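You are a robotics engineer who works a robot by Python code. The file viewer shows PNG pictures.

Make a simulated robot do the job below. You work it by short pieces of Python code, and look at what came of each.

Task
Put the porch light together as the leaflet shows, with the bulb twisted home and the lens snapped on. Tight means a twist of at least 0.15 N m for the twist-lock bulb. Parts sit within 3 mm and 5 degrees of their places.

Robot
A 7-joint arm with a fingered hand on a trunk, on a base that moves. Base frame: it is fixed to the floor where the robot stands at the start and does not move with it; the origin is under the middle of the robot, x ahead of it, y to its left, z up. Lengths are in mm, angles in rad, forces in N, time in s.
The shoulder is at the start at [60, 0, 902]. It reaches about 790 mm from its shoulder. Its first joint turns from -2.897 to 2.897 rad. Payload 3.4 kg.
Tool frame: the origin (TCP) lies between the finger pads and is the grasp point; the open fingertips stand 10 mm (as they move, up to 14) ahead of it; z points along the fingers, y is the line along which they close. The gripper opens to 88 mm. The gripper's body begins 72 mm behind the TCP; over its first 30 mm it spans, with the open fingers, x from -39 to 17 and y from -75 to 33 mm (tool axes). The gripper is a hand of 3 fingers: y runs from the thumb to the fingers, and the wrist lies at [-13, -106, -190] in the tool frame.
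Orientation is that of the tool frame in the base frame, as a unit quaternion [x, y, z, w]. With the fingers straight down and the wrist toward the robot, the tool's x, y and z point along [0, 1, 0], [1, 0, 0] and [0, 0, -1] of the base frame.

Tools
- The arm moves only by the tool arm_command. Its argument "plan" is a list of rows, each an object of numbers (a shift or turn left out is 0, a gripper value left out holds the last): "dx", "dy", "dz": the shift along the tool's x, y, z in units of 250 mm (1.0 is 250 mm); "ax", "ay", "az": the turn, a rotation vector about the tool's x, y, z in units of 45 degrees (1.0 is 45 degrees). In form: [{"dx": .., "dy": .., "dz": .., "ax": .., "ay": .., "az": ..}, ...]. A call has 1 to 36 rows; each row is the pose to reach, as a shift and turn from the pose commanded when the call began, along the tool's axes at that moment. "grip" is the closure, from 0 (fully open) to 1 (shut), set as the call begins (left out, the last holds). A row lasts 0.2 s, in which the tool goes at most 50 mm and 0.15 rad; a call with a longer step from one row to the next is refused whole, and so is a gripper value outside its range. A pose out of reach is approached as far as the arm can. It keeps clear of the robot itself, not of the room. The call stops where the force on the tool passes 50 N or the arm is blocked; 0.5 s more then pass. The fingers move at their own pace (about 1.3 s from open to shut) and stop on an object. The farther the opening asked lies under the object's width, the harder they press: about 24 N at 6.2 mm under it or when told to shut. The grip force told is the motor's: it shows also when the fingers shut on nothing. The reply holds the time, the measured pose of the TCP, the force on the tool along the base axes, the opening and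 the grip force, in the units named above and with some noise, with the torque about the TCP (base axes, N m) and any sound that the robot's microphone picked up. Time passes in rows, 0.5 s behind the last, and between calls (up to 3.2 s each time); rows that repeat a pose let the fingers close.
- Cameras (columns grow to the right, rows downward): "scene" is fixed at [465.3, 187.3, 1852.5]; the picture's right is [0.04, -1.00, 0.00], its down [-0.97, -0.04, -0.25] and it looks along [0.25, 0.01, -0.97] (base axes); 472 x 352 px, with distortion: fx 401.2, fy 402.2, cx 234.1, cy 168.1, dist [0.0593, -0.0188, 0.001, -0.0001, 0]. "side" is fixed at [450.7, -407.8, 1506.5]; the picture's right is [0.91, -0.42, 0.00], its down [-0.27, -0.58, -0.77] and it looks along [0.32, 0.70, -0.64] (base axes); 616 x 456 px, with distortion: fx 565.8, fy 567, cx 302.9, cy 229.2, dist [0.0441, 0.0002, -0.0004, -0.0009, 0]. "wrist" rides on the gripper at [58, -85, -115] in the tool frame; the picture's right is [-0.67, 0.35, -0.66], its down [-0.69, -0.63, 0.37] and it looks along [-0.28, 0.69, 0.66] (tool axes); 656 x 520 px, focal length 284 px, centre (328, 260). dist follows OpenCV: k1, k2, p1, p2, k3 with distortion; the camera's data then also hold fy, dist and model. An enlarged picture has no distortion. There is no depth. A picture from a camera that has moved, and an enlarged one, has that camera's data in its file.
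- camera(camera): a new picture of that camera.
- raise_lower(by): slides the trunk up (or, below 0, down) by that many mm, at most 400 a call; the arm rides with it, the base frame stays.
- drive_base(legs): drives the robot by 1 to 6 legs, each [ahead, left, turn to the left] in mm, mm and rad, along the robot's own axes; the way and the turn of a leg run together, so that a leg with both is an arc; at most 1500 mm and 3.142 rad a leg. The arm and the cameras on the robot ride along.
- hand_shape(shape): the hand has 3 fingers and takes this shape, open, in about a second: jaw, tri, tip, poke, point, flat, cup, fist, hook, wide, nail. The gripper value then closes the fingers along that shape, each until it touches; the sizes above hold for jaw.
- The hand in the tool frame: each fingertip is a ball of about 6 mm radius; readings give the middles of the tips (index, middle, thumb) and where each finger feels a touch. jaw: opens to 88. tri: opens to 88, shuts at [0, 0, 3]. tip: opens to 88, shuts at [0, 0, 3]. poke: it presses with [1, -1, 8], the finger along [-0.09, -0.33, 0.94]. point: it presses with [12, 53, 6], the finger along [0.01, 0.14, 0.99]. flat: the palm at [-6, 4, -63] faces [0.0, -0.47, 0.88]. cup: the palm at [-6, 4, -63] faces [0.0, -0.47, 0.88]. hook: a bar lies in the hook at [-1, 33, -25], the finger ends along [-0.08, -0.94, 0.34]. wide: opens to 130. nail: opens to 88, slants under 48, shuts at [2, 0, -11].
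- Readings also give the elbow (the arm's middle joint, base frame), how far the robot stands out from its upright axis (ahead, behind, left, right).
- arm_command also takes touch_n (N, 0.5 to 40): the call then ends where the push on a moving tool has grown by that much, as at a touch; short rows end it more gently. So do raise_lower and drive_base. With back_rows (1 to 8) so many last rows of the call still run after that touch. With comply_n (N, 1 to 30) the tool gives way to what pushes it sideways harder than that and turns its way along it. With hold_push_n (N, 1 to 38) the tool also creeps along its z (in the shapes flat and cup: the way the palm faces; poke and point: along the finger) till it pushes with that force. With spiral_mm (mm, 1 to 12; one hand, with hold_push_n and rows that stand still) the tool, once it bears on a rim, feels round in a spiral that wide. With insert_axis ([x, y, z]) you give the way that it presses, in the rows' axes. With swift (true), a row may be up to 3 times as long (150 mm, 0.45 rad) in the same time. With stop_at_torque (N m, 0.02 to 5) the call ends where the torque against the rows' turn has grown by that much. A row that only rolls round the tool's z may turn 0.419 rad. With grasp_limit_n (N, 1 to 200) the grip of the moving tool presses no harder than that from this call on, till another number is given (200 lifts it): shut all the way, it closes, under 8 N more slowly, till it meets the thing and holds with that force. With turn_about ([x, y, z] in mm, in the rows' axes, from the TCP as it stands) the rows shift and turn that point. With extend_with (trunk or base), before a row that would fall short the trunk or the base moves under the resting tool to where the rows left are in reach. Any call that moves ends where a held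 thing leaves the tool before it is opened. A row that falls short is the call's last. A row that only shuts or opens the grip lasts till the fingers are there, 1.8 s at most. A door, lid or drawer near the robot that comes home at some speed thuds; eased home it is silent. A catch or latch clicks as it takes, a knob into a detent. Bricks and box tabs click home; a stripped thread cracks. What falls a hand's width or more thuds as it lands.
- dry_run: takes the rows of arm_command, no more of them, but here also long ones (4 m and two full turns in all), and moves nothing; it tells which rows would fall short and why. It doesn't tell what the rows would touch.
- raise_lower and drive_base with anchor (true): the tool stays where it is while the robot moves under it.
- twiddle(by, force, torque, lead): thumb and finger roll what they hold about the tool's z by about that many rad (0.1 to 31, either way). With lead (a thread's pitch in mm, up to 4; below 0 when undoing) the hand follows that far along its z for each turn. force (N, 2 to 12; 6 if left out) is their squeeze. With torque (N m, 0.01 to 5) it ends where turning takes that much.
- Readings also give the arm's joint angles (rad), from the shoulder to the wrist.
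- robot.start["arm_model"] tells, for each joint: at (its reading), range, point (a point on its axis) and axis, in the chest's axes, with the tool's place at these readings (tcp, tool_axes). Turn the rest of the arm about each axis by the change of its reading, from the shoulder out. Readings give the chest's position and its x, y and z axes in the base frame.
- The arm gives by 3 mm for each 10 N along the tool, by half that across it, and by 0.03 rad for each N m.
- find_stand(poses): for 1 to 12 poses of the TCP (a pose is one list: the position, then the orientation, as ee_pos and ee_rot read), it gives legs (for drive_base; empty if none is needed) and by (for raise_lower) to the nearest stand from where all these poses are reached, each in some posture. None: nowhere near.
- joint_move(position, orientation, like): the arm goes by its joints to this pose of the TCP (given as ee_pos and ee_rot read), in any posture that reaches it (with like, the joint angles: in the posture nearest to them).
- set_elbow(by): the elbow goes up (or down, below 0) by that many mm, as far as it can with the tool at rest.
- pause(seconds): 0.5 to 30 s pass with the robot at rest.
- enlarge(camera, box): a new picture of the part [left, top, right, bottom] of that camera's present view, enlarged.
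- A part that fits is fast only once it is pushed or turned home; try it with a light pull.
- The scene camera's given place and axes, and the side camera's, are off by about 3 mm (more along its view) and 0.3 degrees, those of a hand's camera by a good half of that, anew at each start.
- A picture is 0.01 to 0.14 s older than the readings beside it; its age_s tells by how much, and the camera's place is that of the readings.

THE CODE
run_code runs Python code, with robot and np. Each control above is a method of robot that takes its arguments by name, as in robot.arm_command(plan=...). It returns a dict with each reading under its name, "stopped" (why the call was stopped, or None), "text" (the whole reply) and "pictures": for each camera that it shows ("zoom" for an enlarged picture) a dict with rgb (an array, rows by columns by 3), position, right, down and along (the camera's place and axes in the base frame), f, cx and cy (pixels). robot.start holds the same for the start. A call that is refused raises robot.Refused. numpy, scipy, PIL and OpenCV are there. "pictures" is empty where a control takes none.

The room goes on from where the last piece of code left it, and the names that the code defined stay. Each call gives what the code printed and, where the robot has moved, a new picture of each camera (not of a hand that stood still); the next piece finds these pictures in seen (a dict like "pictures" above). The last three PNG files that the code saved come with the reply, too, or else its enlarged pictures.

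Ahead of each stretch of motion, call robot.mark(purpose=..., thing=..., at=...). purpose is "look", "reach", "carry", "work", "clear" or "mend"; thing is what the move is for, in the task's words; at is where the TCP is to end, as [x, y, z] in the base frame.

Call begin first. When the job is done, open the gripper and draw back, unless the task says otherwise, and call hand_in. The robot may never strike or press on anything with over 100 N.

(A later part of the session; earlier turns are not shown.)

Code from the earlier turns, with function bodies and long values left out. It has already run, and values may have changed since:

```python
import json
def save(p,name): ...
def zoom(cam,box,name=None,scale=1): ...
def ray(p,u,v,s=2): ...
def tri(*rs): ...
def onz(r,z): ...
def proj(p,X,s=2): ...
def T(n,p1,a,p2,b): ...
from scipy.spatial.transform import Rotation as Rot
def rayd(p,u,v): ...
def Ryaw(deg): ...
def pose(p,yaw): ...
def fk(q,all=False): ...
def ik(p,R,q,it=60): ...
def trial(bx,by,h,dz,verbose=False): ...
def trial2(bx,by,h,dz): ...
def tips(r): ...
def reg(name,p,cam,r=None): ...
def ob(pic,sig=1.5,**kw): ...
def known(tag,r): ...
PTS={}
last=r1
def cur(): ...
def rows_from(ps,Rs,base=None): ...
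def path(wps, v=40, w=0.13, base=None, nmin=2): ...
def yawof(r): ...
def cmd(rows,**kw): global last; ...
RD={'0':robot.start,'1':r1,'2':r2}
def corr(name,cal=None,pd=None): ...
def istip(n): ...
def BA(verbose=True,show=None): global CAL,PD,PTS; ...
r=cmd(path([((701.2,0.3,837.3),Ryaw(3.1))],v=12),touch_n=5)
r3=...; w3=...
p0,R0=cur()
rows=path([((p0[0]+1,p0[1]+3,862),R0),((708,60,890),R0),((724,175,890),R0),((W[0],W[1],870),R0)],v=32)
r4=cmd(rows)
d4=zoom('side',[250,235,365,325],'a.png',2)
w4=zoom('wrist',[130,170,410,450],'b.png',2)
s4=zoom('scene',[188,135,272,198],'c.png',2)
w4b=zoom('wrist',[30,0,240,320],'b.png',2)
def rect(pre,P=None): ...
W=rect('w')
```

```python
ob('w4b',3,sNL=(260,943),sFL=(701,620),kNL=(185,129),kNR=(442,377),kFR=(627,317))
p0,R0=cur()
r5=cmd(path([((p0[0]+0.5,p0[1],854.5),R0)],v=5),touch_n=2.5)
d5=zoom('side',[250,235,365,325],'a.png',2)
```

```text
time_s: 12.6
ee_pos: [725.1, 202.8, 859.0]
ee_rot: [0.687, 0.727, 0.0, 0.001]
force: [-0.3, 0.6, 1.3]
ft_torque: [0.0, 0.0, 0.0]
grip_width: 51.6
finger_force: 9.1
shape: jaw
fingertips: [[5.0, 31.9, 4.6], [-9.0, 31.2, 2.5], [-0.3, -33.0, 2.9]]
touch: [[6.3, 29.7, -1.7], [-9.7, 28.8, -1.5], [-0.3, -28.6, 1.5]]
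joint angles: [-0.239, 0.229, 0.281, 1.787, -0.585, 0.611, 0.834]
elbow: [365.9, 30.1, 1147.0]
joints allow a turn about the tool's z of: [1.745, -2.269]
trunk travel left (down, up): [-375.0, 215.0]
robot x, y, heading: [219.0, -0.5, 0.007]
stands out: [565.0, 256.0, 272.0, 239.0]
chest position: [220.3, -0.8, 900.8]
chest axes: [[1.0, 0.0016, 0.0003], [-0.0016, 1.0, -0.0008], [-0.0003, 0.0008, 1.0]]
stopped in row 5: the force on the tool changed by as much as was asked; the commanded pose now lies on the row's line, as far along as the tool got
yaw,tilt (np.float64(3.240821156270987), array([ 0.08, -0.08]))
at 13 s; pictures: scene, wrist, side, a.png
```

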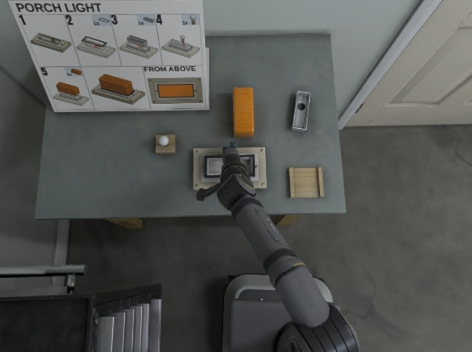

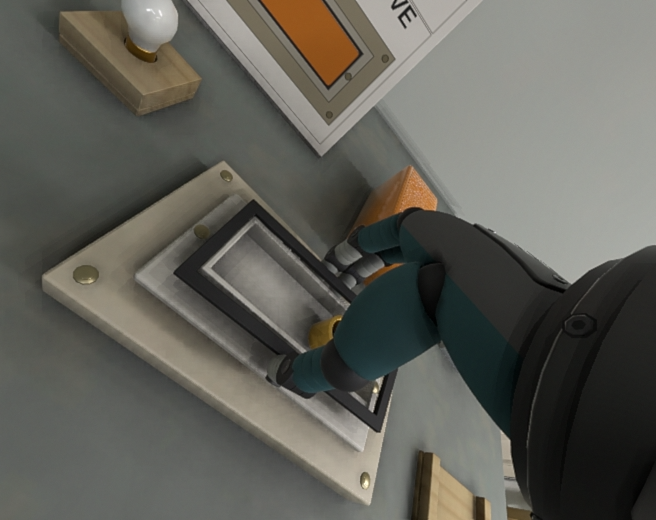

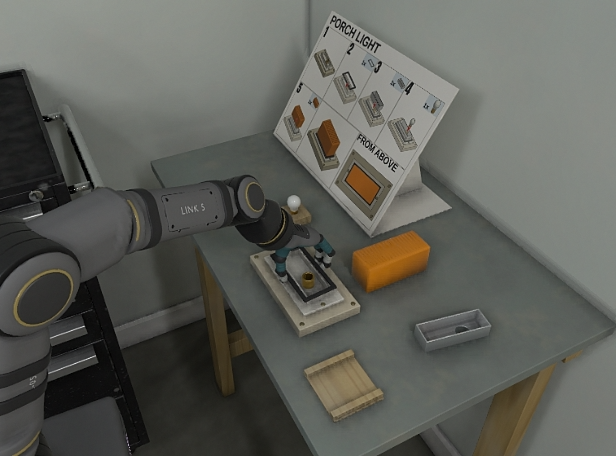

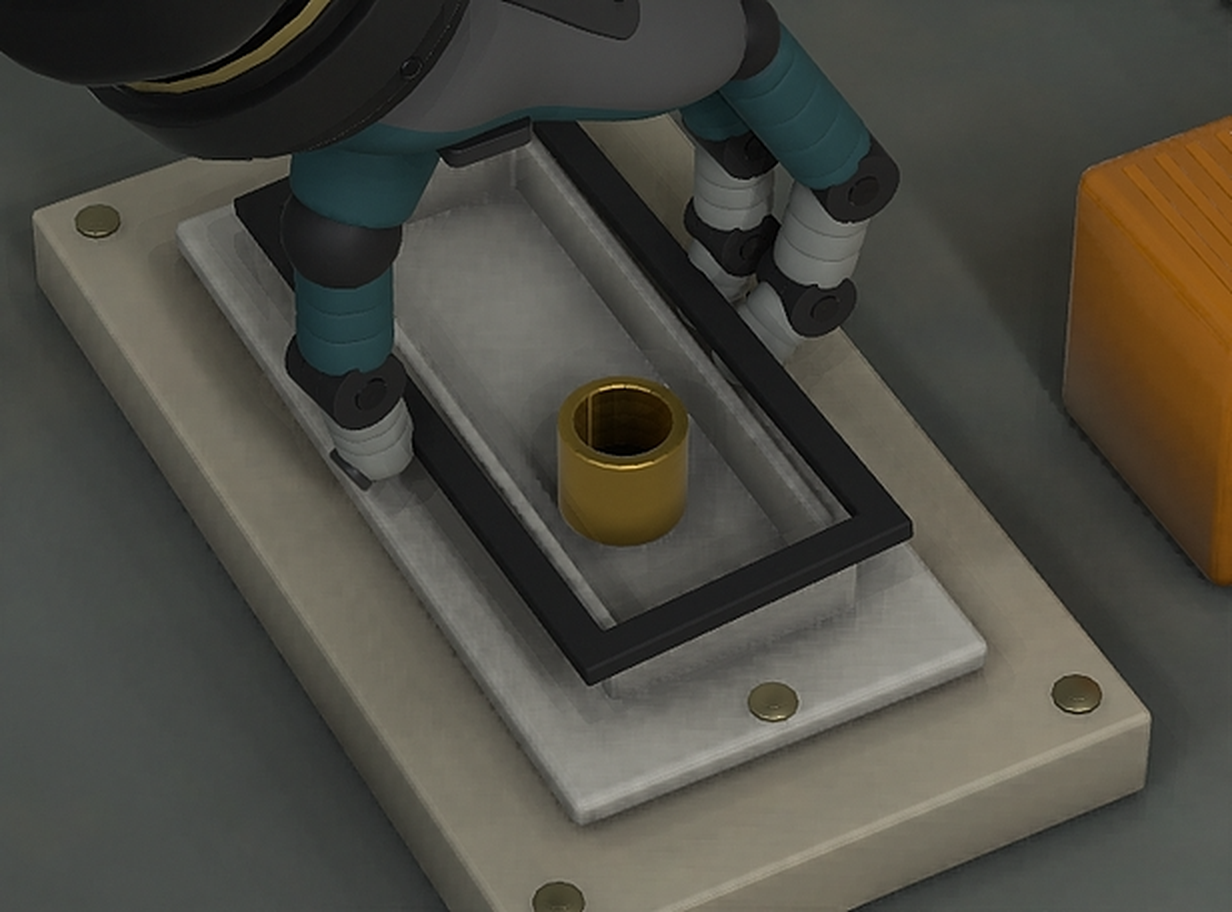

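```python
RD['5']=r5
w5=zoom('wrist',[130,170,410,450],'b.png',2); s5=zoom('scene',[188,135,272,198],'c.png',2)
reg('d5',d5,'side');reg('s5',s5,'scene');reg('w5',w5,'wrist','5')
```

```text
at 13 s; pictures: b.png, c.png
```

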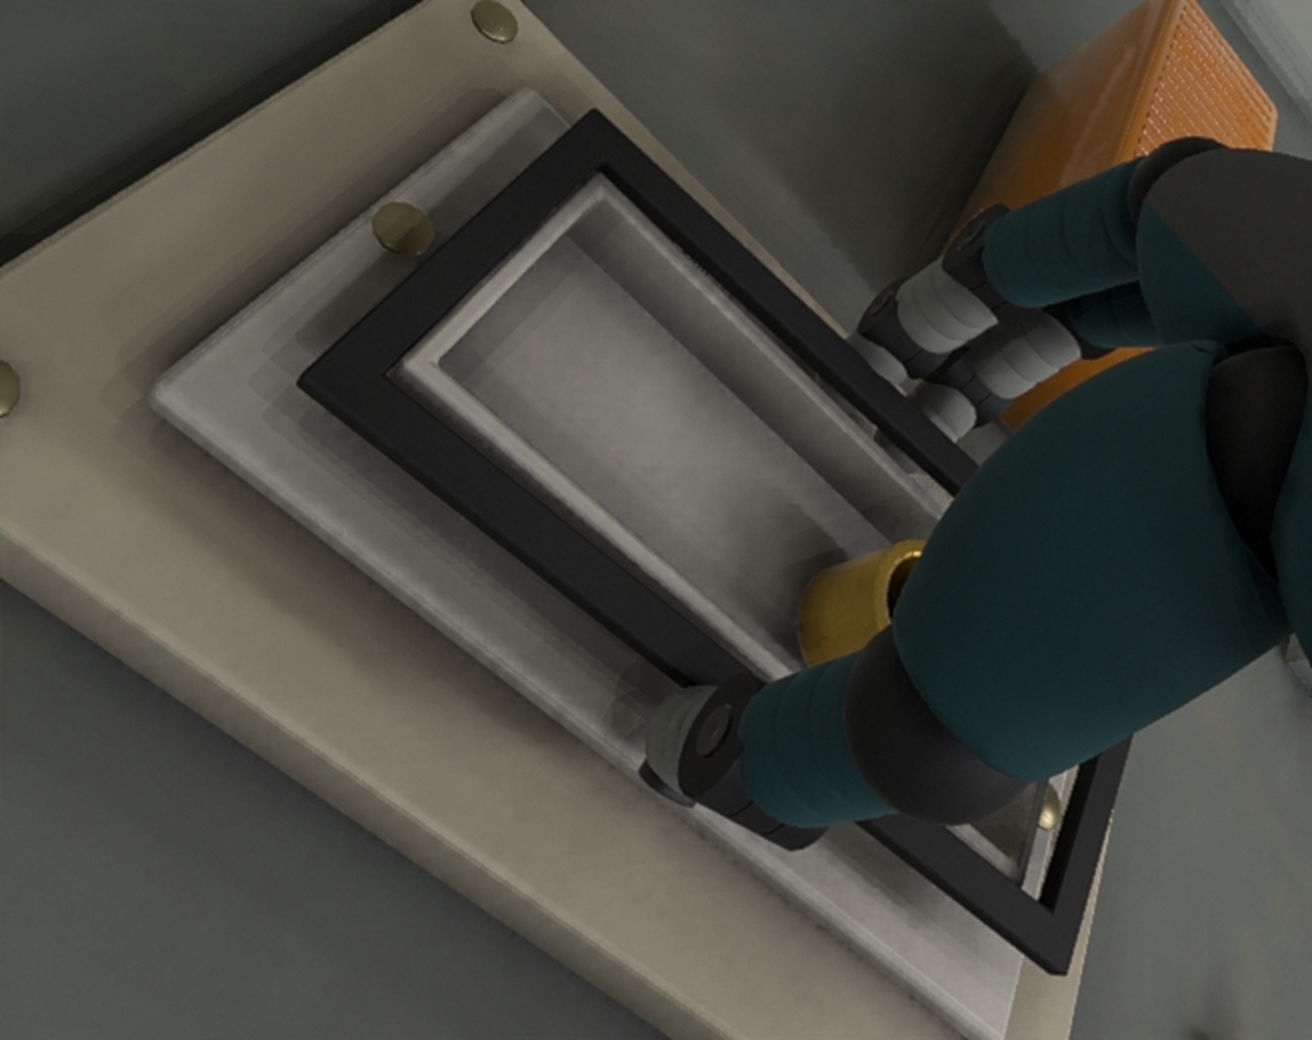

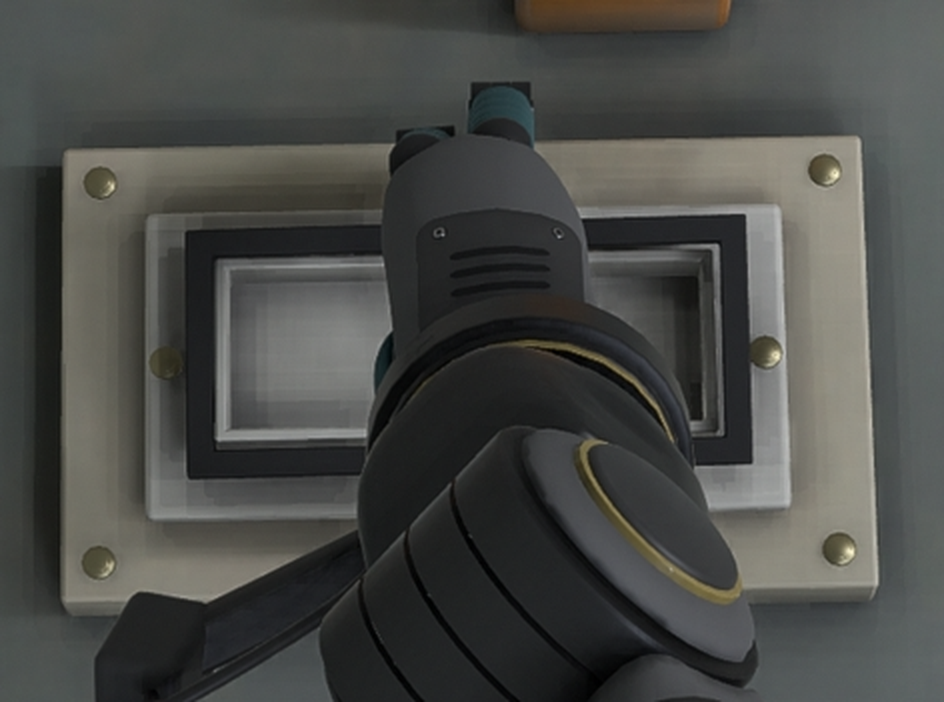

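```python
ob('s5',jFL=(185,231),jNL=(188,477),jFR=(745,213),jNR=(752,462))
ob('d5',jNL=(233,201),jFR=(913,521),jNR=(586,670))
ob('w5',3,jFL=(596,108),jNL=(298,381),jNR=(1067,974),sFL=(495,21),sL=(403,228),sR=(1046,806))
BA(show='jw');J=rect('j');W=rect('w');rect('s')
print(robot.dry_run(plan=[{}])['text'],tips(r5))
```

```text
{'scene': array([-0.54, -0.4 , -3.59,  0.23,  6.9 ,  0.98]), 'side': array([ 0.83, -1.4 , -4.15,  0.76, -2.46, -2.01]), 'wrist': array([ 0.83, -0.47, -1.31,  0.9 ,  0.99,  2.07])}
{'0': array([-0.08, -0.54, -0.03,  2.1 , -2.45,  1.12]), '1': array([ 0.66, -0.51,  0.41, -0.84,  2.12,  0.42]), '2': array([-0.41,  0.37, -0.15, -0.45, -0.47, -1.05]), '4': array([ 0.71,  0.8 , -0.27,  0.36, -0.4 , -0.83]), '5': array([-1.1 , -0.14, -0.38, -0.13,  0.14, -0.34])}
jFL [751.44 268.17 860.65] [0.9  0.7  1.36]
jFR [758.41 139.33 867.55] [0.71 0.69 0.9 ]
jNL [694.38 264.99 854.36] [0.68 0.69 0.89]
jNR [701.06 136.19 862.38] [0.65 0.66 0.8 ]
wFL [745.57 260.73 857.52] [0.73 0.69 0.9 ]
wFR [752.03 146.1  857.54] [0.72 0.68 0.89]
wNL [703.08 258.69 856.59] [0.72 0.69 0.88]
wNR [709.54 144.18 857.05] [0.67 0.66 0.85]
res s_base wNL [-0.2   2.89]
res w_base1 sR [ 0.03 -3.47]
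res d_hand2 i2 [ 7.81 -1.41]
j c [726.32 202.17 861.24] L [ -6.82 128.82  -7.46] 129.21 W [57.21  3.16  5.74] 57.58 yaw 3.03 3.16
w c [727.56 202.42 857.17] L [ -6.46 114.57  -0.24] 114.75 W [42.49  1.98  0.71] 42.55 yaw 3.23 2.66
s c [727.63 202.58 839.25] L [ -9.6  171.37   0.22] 171.64 W [91.79  5.11 -0.09] 91.94 yaw 3.21 3.19
every row is in reach
fingertips at the last pose, as now bent (base frame): [[757.0, 209.0, 855.0], [757.0, 195.0, 856.0], [693.0, 200.0, 856.0]] [[756.67 209.59 854.44]
 [756.76 195.57 856.56]
 [692.17 200.63 856.06]]
at 13 s; pictures: scene, wrist, side
```

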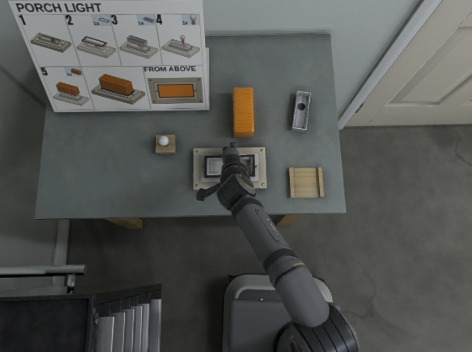

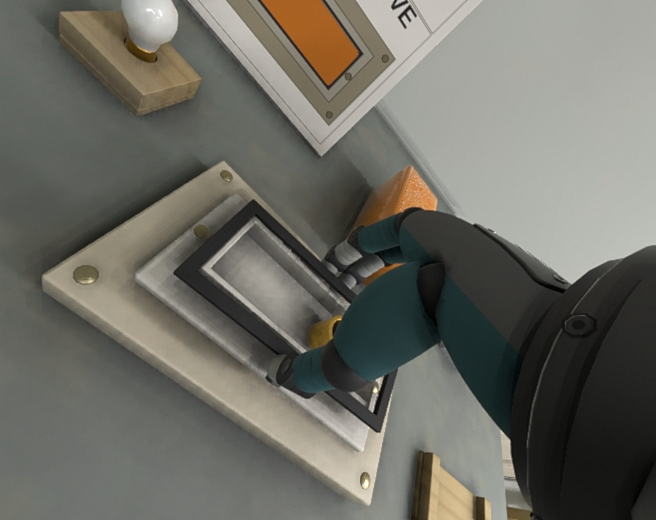

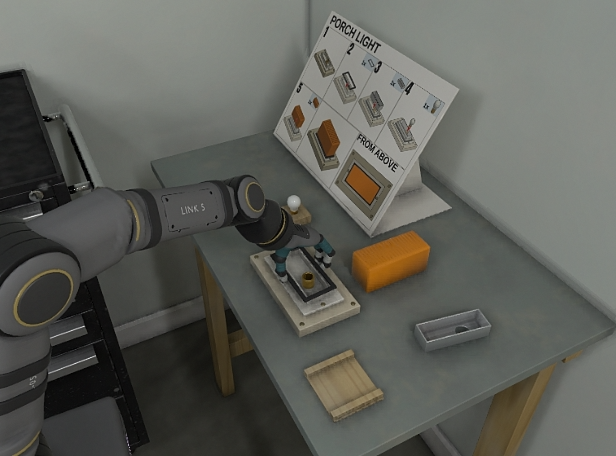

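```python
p0,R0=cur()
robot.mark(purpose='carry',thing='gasket',at=[727,203,855])
rows=rows_from([p0+[1.5,0.2,0],p0+[1.7,0.3,-1.5],p0+[1.7,0.3,-3],p0+[1.7,0.3,-4]],[R0]*4)
r6=cmd(rows,touch_n=3)
d6=zoom('side',[250,235,365,325],'a.png',2); w6=zoom('wrist',[130,170,410,450],'b.png',2); s6=zoom('scene',[188,135,272,198],'c.png',2)
```

```text
time_s: 13.7
ee_pos: [727.3, 202.9, 857.3]
ee_rot: [0.686, 0.727, 0.0, 0.001]
force: [-0.2, 0.6, -0.3]
ft_torque: [0.0, -0.02, 0.0]
grip_width: 49.8
finger_force: 9.1
shape: jaw
fingertips: [[4.8, 31.9, 3.2], [-8.2, 29.5, 3.2], [-0.3, -33.0, 2.9]]
touch: [[4.6, 29.3, -2.1], [-8.0, 29.5, -3.5], [-0.2, -28.0, 2.3]]
joint angles: [-0.239, 0.236, 0.279, 1.784, -0.59, 0.606, 0.838]
elbow: [367.5, 33.7, 1145.6]
joints allow a turn about the tool's z of: [1.745, -2.269]
trunk travel left (down, up): [-375.0, 215.0]
robot x, y, heading: [219.0, -0.5, 0.007]
stands out: [566.0, 256.0, 272.0, 239.0]
chest position: [220.3, -0.8, 900.8]
chest axes: [[1.0, 0.0016, 0.0003], [-0.0016, 1.0, -0.0009], [-0.0003, 0.0009, 1.0]]
yaw,tilt (np.float64(3.3241450269939246), array([ 0.08, -0.08]))
at 14 s; pictures: scene, wrist, side, a.png, b.png, c.png
```

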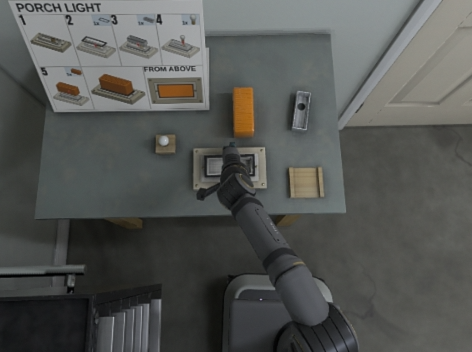

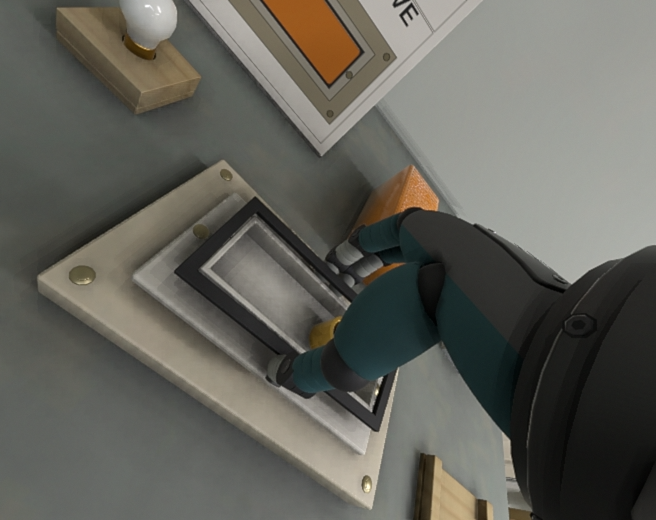

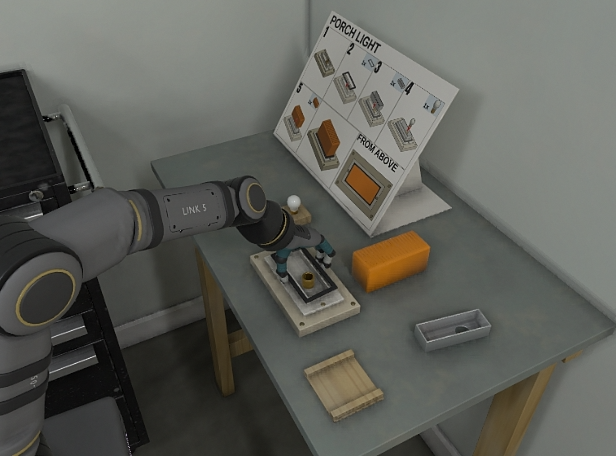

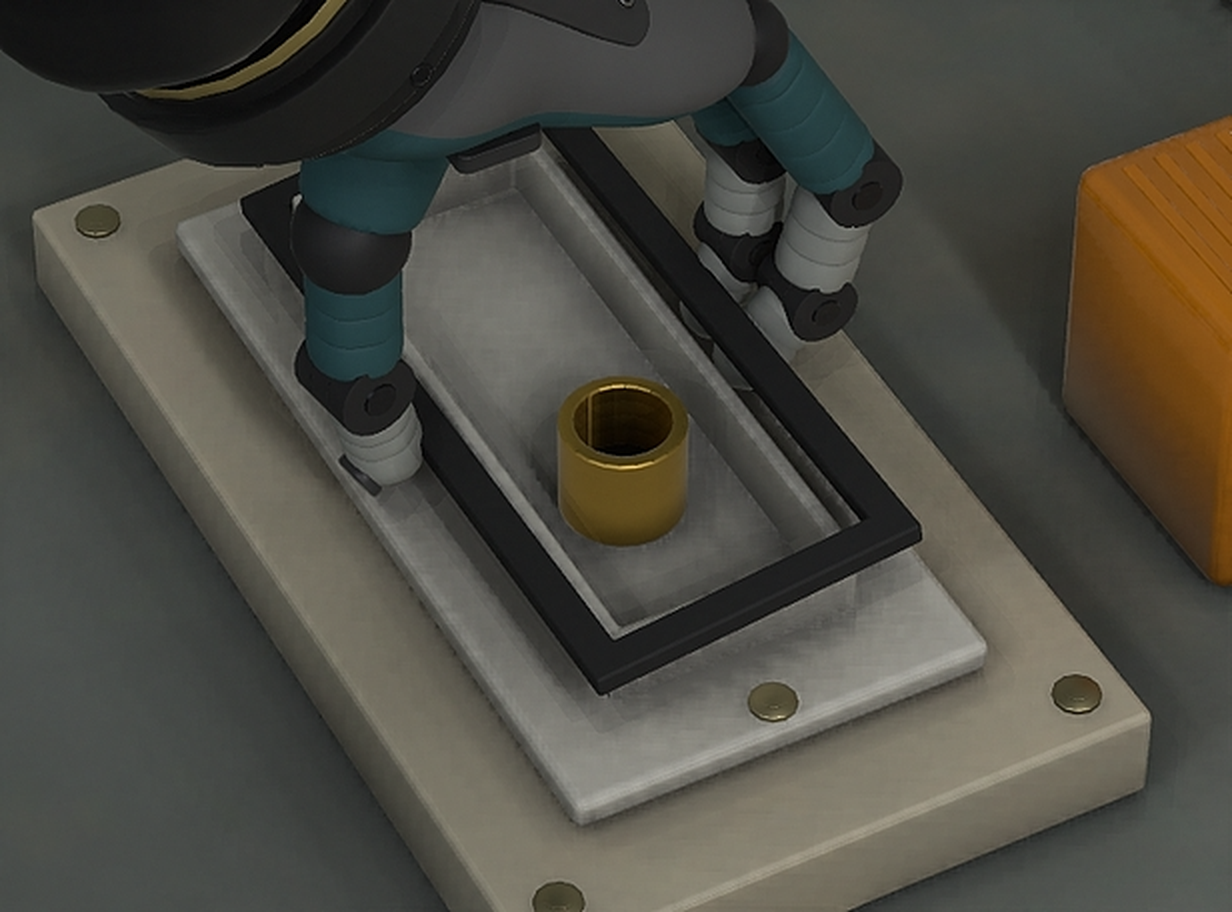

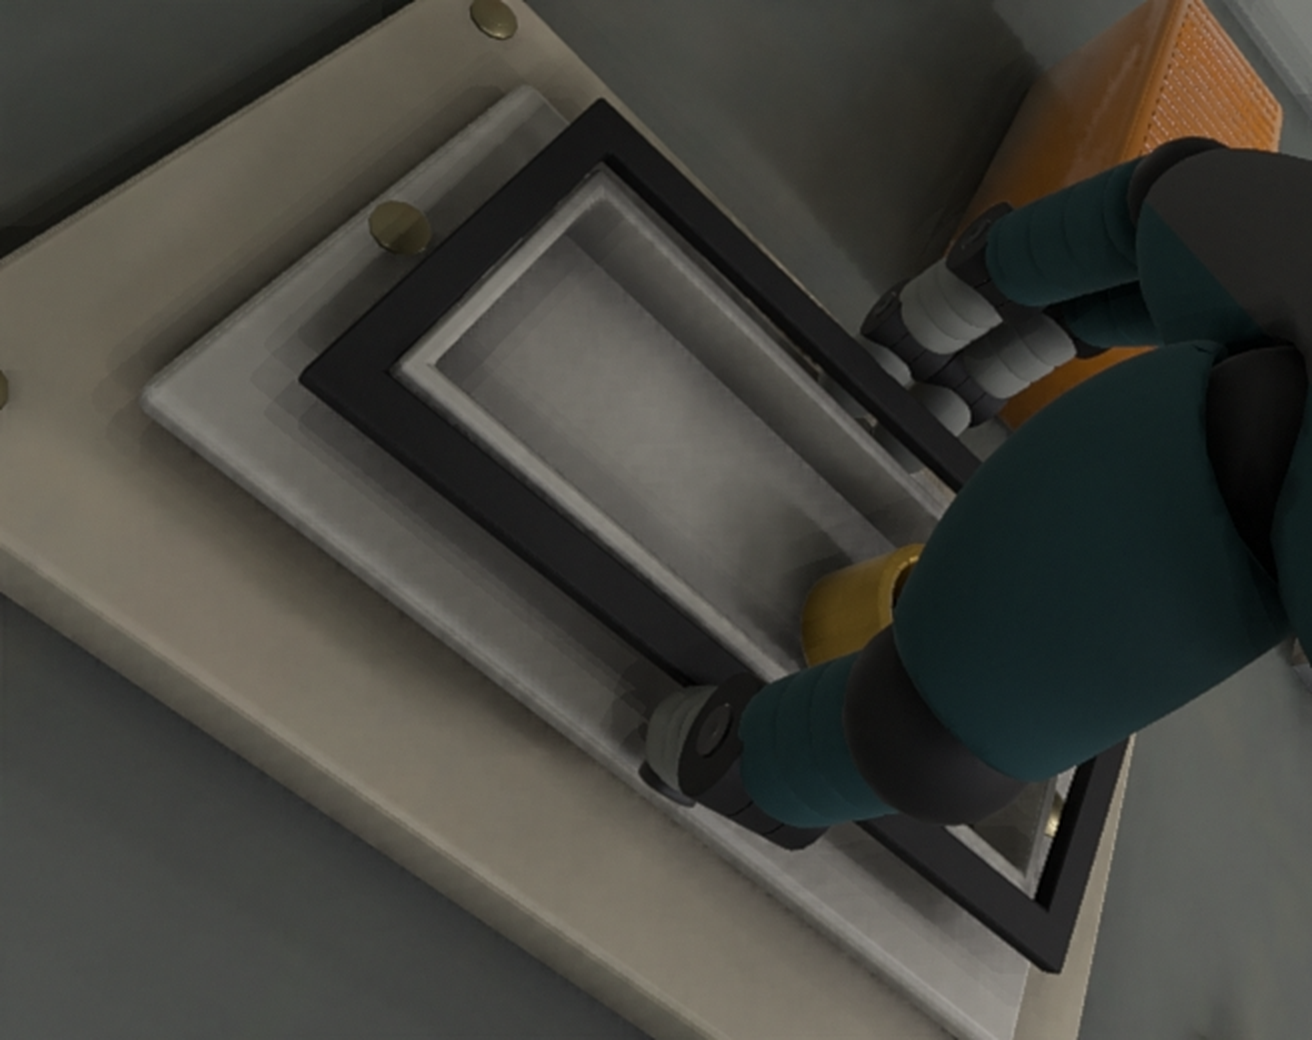

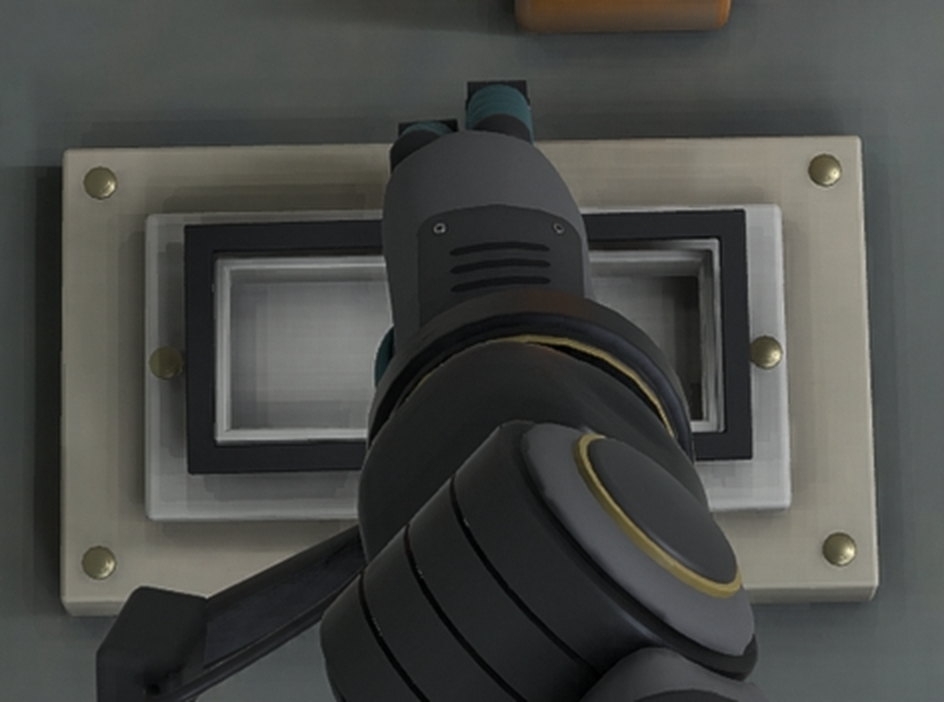

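```python
p0,R0=cur()
r=cmd(rows_from([p0+[0,0,-1.2],p0+[0,0,-2.2]],[R0]*2),touch_n=3)
robot.mark(purpose='clear',thing='gasket',at=[727,203,855])
r7=cmd([{}],grip=0.2)
d7=zoom('side',[250,235,365,325],'a.png',2); w7=zoom('wrist',[130,170,410,450],'b.png',2)
```

```text
time_s: 14.5
ee_pos: [727.5, 201.9, 854.4]
ee_rot: [0.687, 0.727, 0.001, 0.001]
force: [-0.7, 0.4, 0.5]
ft_torque: [0.01, 0.01, -0.02]
grip_width: 49.4
finger_force: 9.8
shape: jaw
fingertips: [[4.8, 31.9, 3.2], [-7.4, 29.0, 3.1], [0.2, -31.9, 2.8]]
touch: [[4.9, 29.4, -3.5], [-7.7, 28.4, -5.1], [1.1, -29.5, 2.9]]
joint angles: [-0.243, 0.237, 0.278, 1.791, -0.597, 0.599, 0.846]
elbow: [367.5, 33.7, 1145.6]
joints allow a turn about the tool's z of: [1.745, -2.269]
trunk travel left (down, up): [-375.0, 215.0]
robot x, y, heading: [219.0, -0.5, 0.007]
stands out: [565.0, 256.0, 272.0, 239.0]
chest position: [220.3, -0.8, 900.8]
chest axes: [[1.0, 0.0015, 0.0003], [-0.0015, 1.0, -0.0009], [-0.0003, 0.0009, 1.0]]
yaw,tilt (np.float64(3.2407704554567474), array([0.16, 0.  ]))
time_s: 15.9
ee_pos: [727.4, 201.5, 854.1]
ee_rot: [0.687, 0.727, 0.0, 0.001]
force: [0.3, -1.4, 0.7]
mean force: [-0.12, 0.3, 0.32]
ft_torque: [0.02, 0.02, 0.0]
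grip_width: 70.0
finger_force: 0.0
shape: jaw
fingertips: [[4.5, 40.8, 3.1], [-9.2, 41.6, 3.0], [-0.1, -41.9, 3.0]]
joint angles: [-0.243, 0.237, 0.276, 1.791, -0.597, 0.599, 0.846]
elbow: [367.5, 33.7, 1145.6]
joints allow a turn about the tool's z of: [1.745, -2.269]
trunk travel left (down, up): [-375.0, 215.0]
robot x, y, heading: [219.0, -0.5, 0.007]
stands out: [570.0, 256.0, 272.0, 239.0]
chest position: [220.3, -0.8, 900.8]
chest axes: [[1.0, 0.0015, 0.0003], [-0.0015, 1.0, -0.0008], [-0.0003, 0.0008, 1.0]]
yaw,tilt (np.float64(3.240821156270987), array([ 0.08, -0.08]))
at 16 s; pictures: scene, wrist, side, a.png, b.png
```

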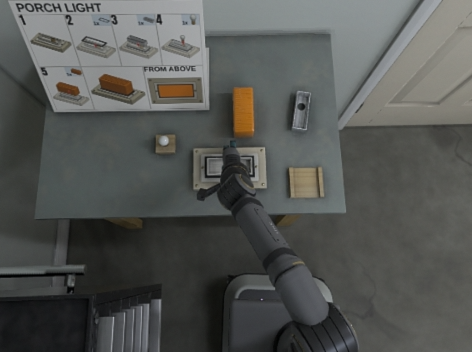

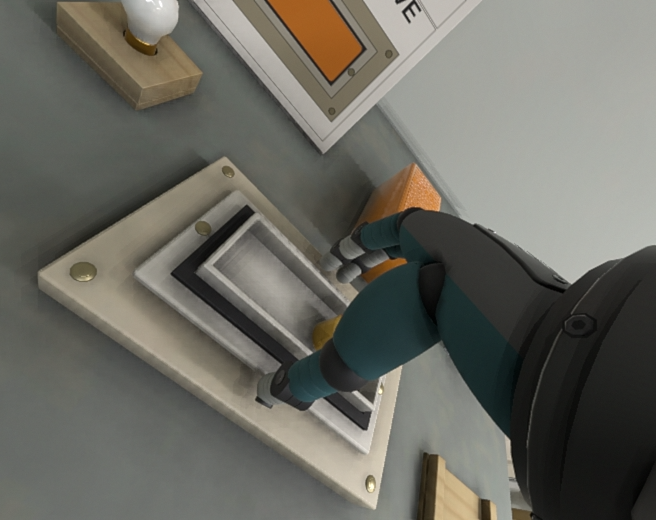

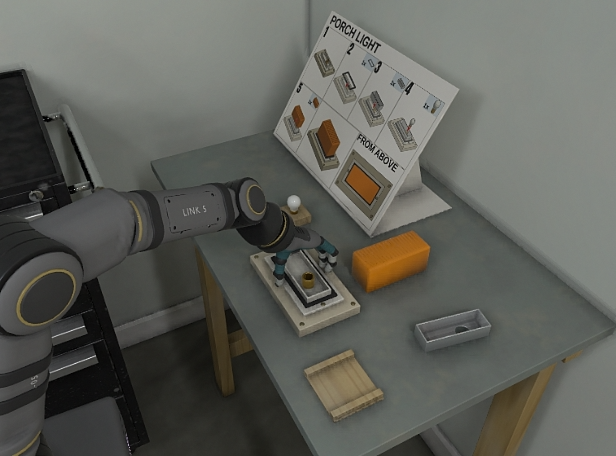

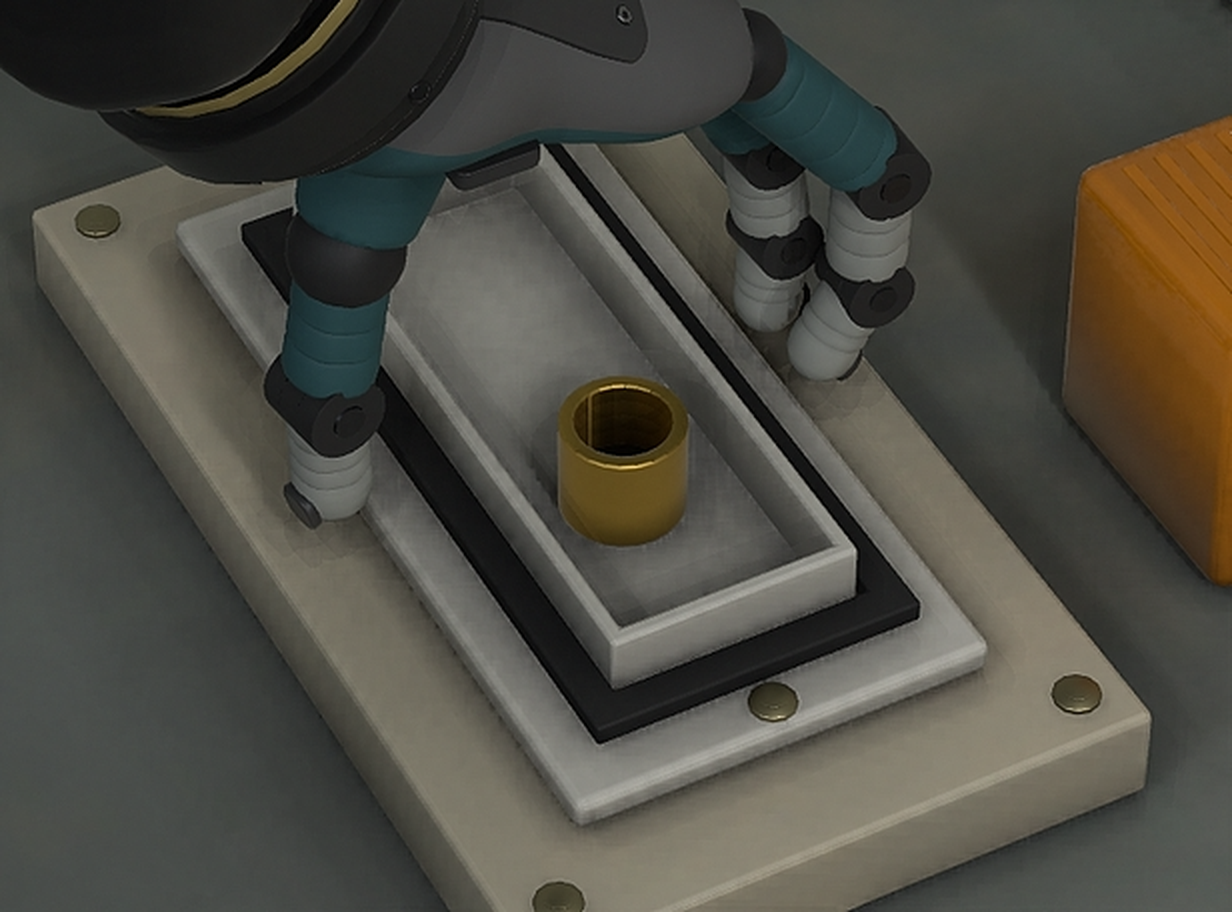

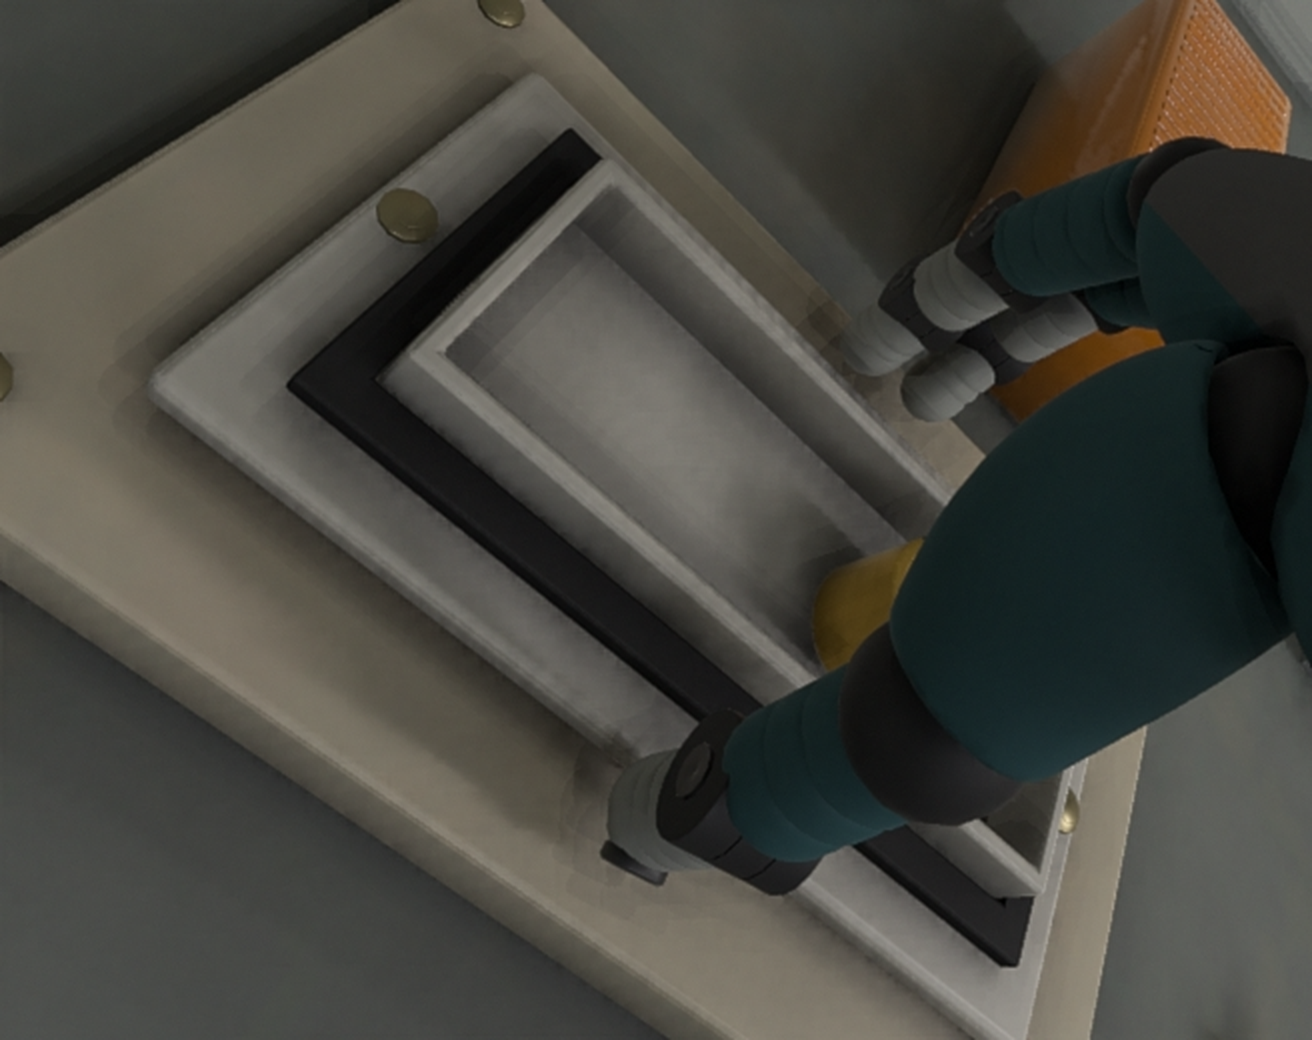

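```python
import re
def cmdpose(n=8):
    rng=np.random.default_rng(0);Ls=[];Ws=[]
    ft=np.array(last['fingertips'])
    for i in range(n):
        d=rng.uniform(-12,12,3)
        t=robot.dry_run(plan=[dict(dx=d[0]/250,dy=d[1]/250,dz=d[2]/250)])['text']
        m=re.search(r'base frame\): (\[\[.*\]\])',t)
        if not m or 'every row is in reach' not in t: print(t);continue
        Ws.append(np.array(json.loads(m.group(1))));Ls.append(ft+d)
    L=np.vstack(Ls);Wd=np.vstack(Ws)
    R=Rot.from_quat(last['ee_rot'])
    Rf=Rot.align_vectors(Wd-Wd.mean(0),L-L.mean(0))[0]
    p=(Wd-R.apply(L)).mean(0)
    print('commanded',p,'measured',last['ee_pos'],'rot diff deg',np.degrees((Rf*R.inv()).as_rotvec()))
    return p,R
cp=cmdpose()
reg('w3',w3,'wrist','3');RD['3']=r3
ob('w3',3,rNL=(1039,50),rNR=(1131,185),rFR=(1244,61))
BA(verbose=False);Rc=rect('r')
hole=onz(ray(corr('s_refl'),748,308),823.5);print('hole',hole,np.linalg.norm((hole-Rc)[:2]),'dia',np.linalg.norm(onz(ray(corr('s_refl'),709,308),823.5)-onz(ray(corr('s_refl'),787,308),823.5)))
W=rect('w');print('socket',PTS['sock'],np.linalg.norm((PTS['sock']-W)[:2]))
cb=corr('s_base');zi=857.2
I=[onz(ray(cb,*uv),zi) for uv in[(229,269),(229,429),(702,262),(708,421)]];print('inner',np.linalg.norm(I[0]-I[1]),np.linalg.norm(I[2]-I[3]),np.linalg.norm(I[0]-I[2]),np.linalg.norm(I[1]-I[3]),np.mean(I,0))
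print('socket od,id',[np.linalg.norm(onz(ray(cb,a,337),863)-onz(ray(cb,b,337),863)) for a,b in[(507,599),(519,587)]])
print('refl bottom',tri(ray(corr('s_refl'),783,555),ray(corr('d_refl'),617,859)), 'plate',tri(ray(corr('s_base'),791,505),ray(corr('d_base'),586,705)))
```

```text
commanded [727.48 202.9  852.89] measured [727.4, 201.5, 854.1] rot diff deg [0.44 0.12 0.39]
r c [893.89  12.87 844.3 ] L [ 4.31 35.88 -0.1 ] 36.14 W [107.12 -13.11   0.11] 107.92 yaw -6.85 -6.98
hole [913.3   10.84 823.5 ] 19.51620036651228 dia 22.888803850632012
w c [727.59 202.21 856.97] L [ -6.45 114.68  -0.25] 114.86 W [42.53  1.97  0.71] 42.58 yaw 3.22 2.65
socket [728.46 182.13 862.84] 20.10065447651924
inner 38.14136187685235 37.970580760696805 109.62373809183762 110.00360152538396 [727.49 201.94 857.2 ]
socket od,id [np.float64(21.11463468574704), np.float64(15.60646908067733)]
refl bottom (array([837.99,   0.95, 822.25]), [np.float64(0.41651639650617805), np.float64(0.41651639650599986)]) plate (array([695.39, 125.68, 843.32]), [np.float64(0.10265016834755453), np.float64(0.10265016834765583)])
at 16 s; pictures: scene, wrist, side
```

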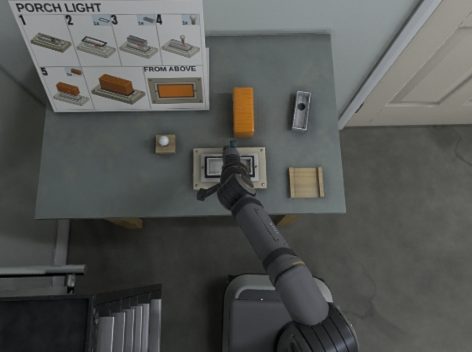

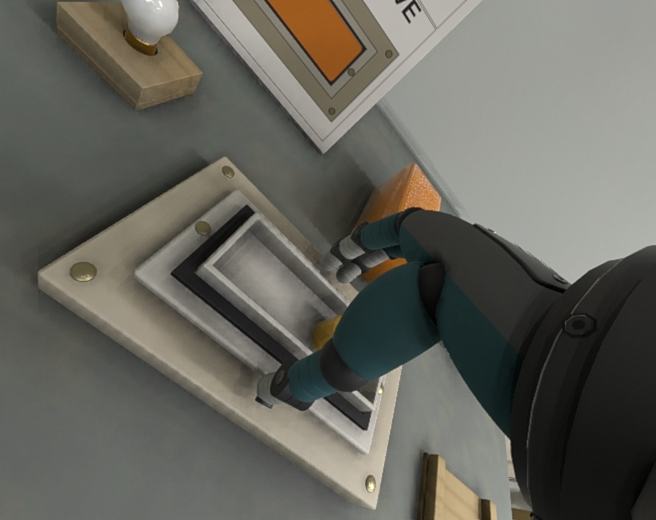

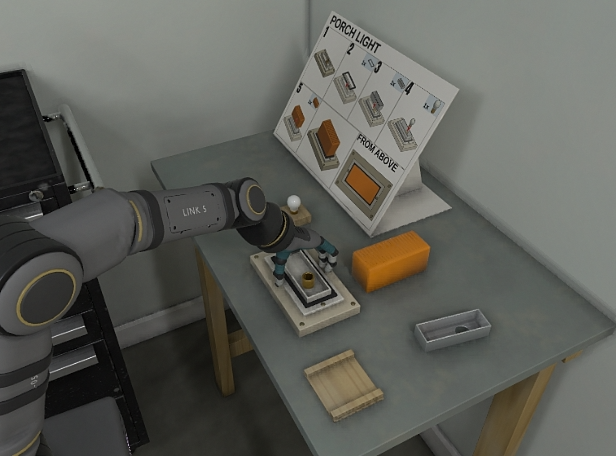

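```python
rows=path([((727.5,202,882),Ryaw(3.3)),((750,130,912),Ryaw(35)),((Rc[0]-112,Rc[1],890),Ryaw(83))],base=cp)
t=robot.dry_run(plan=rows)['text'];print(len(rows),t)
if 'every row is in reach' in t:
    robot.mark(purpose='reach',thing='reflector',at=[894,13,843])
    r=cmd(rows)
    if not r['stopped']:
        last=robot.drive_base(legs=[[112,0,0]]);print(last['text']);r8=last
        d8=zoom('side',[395,250,515,360],'a.png',2); w8=zoom('wrist',[150,170,400,450],'b.png',2)
```

```text
15 every row is in reach
fingertips at the last pose, as now bent (base frame): [[782.0, 54.0, 887.0], [796.0, 53.0, 887.0], [778.0, -29.0, 887.0]]
time_s: 20.0
ee_pos: [782.8, 11.7, 888.1]
ee_rot: [0.06, 0.998, 0.002, -0.001]
force: [-0.7, -0.9, -0.4]
ft_torque: [0.03, 0.02, -0.03]
grip_width: 70.0
finger_force: 0.1
shape: jaw
fingertips: [[4.5, 40.8, 3.1], [-9.0, 40.7, 3.6], [-0.1, -41.9, 3.0]]
joint angles: [0.449, 0.78, 0.522, 0.93, 0.291, 1.47, -1.539]
elbow: [470.0, -72.7, 1066.6]
joints allow a turn about the tool's z of: [3.316, -0.349]
trunk travel left (down, up): [-375.0, 215.0]
robot x, y, heading: [219.0, -0.5, 0.007]
stands out: [606.0, 256.0, 240.0, 239.0]
chest position: [220.6, -1.3, 900.8]
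chest axes: [[1.0, 0.0015, 0.0], [-0.0015, 1.0, -0.0003], [0.0, 0.0003, 1.0]]
yaw,tilt (np.float64(83.1187620298687), array([-0.1 ,  0.24]))
time_s: 21.5
ee_pos: [893.4, 13.7, 889.3]
ee_rot: [0.06, 0.998, 0.002, -0.001]
force: [-0.1, 0.5, 0.2]
ft_torque: [-0.01, 0.02, 0.03]
grip_width: 70.0
finger_force: 0.0
shape: jaw
fingertips: [[4.5, 40.8, 3.1], [-9.0, 40.7, 3.6], [-0.1, -41.9, 3.0]]
joint angles: [0.447, 0.778, 0.522, 0.93, 0.291, 1.47, -1.536]
elbow: [583.1, -73.4, 1069.6]
trunk travel left (down, up): [-375.0, 215.0]
robot x, y, heading: [330.4, -0.4, -0.0]
stands out: [606.0, 261.0, 240.0, 238.0]
chest position: [331.4, 1.1, 901.8]
chest axes: [[1.0, 0.0015, -0.0002], [-0.0015, 1.0, -0.0003], [0.0002, 0.0003, 1.0]]
at 21 s; pictures: scene, wrist, side, a.png, b.png
```

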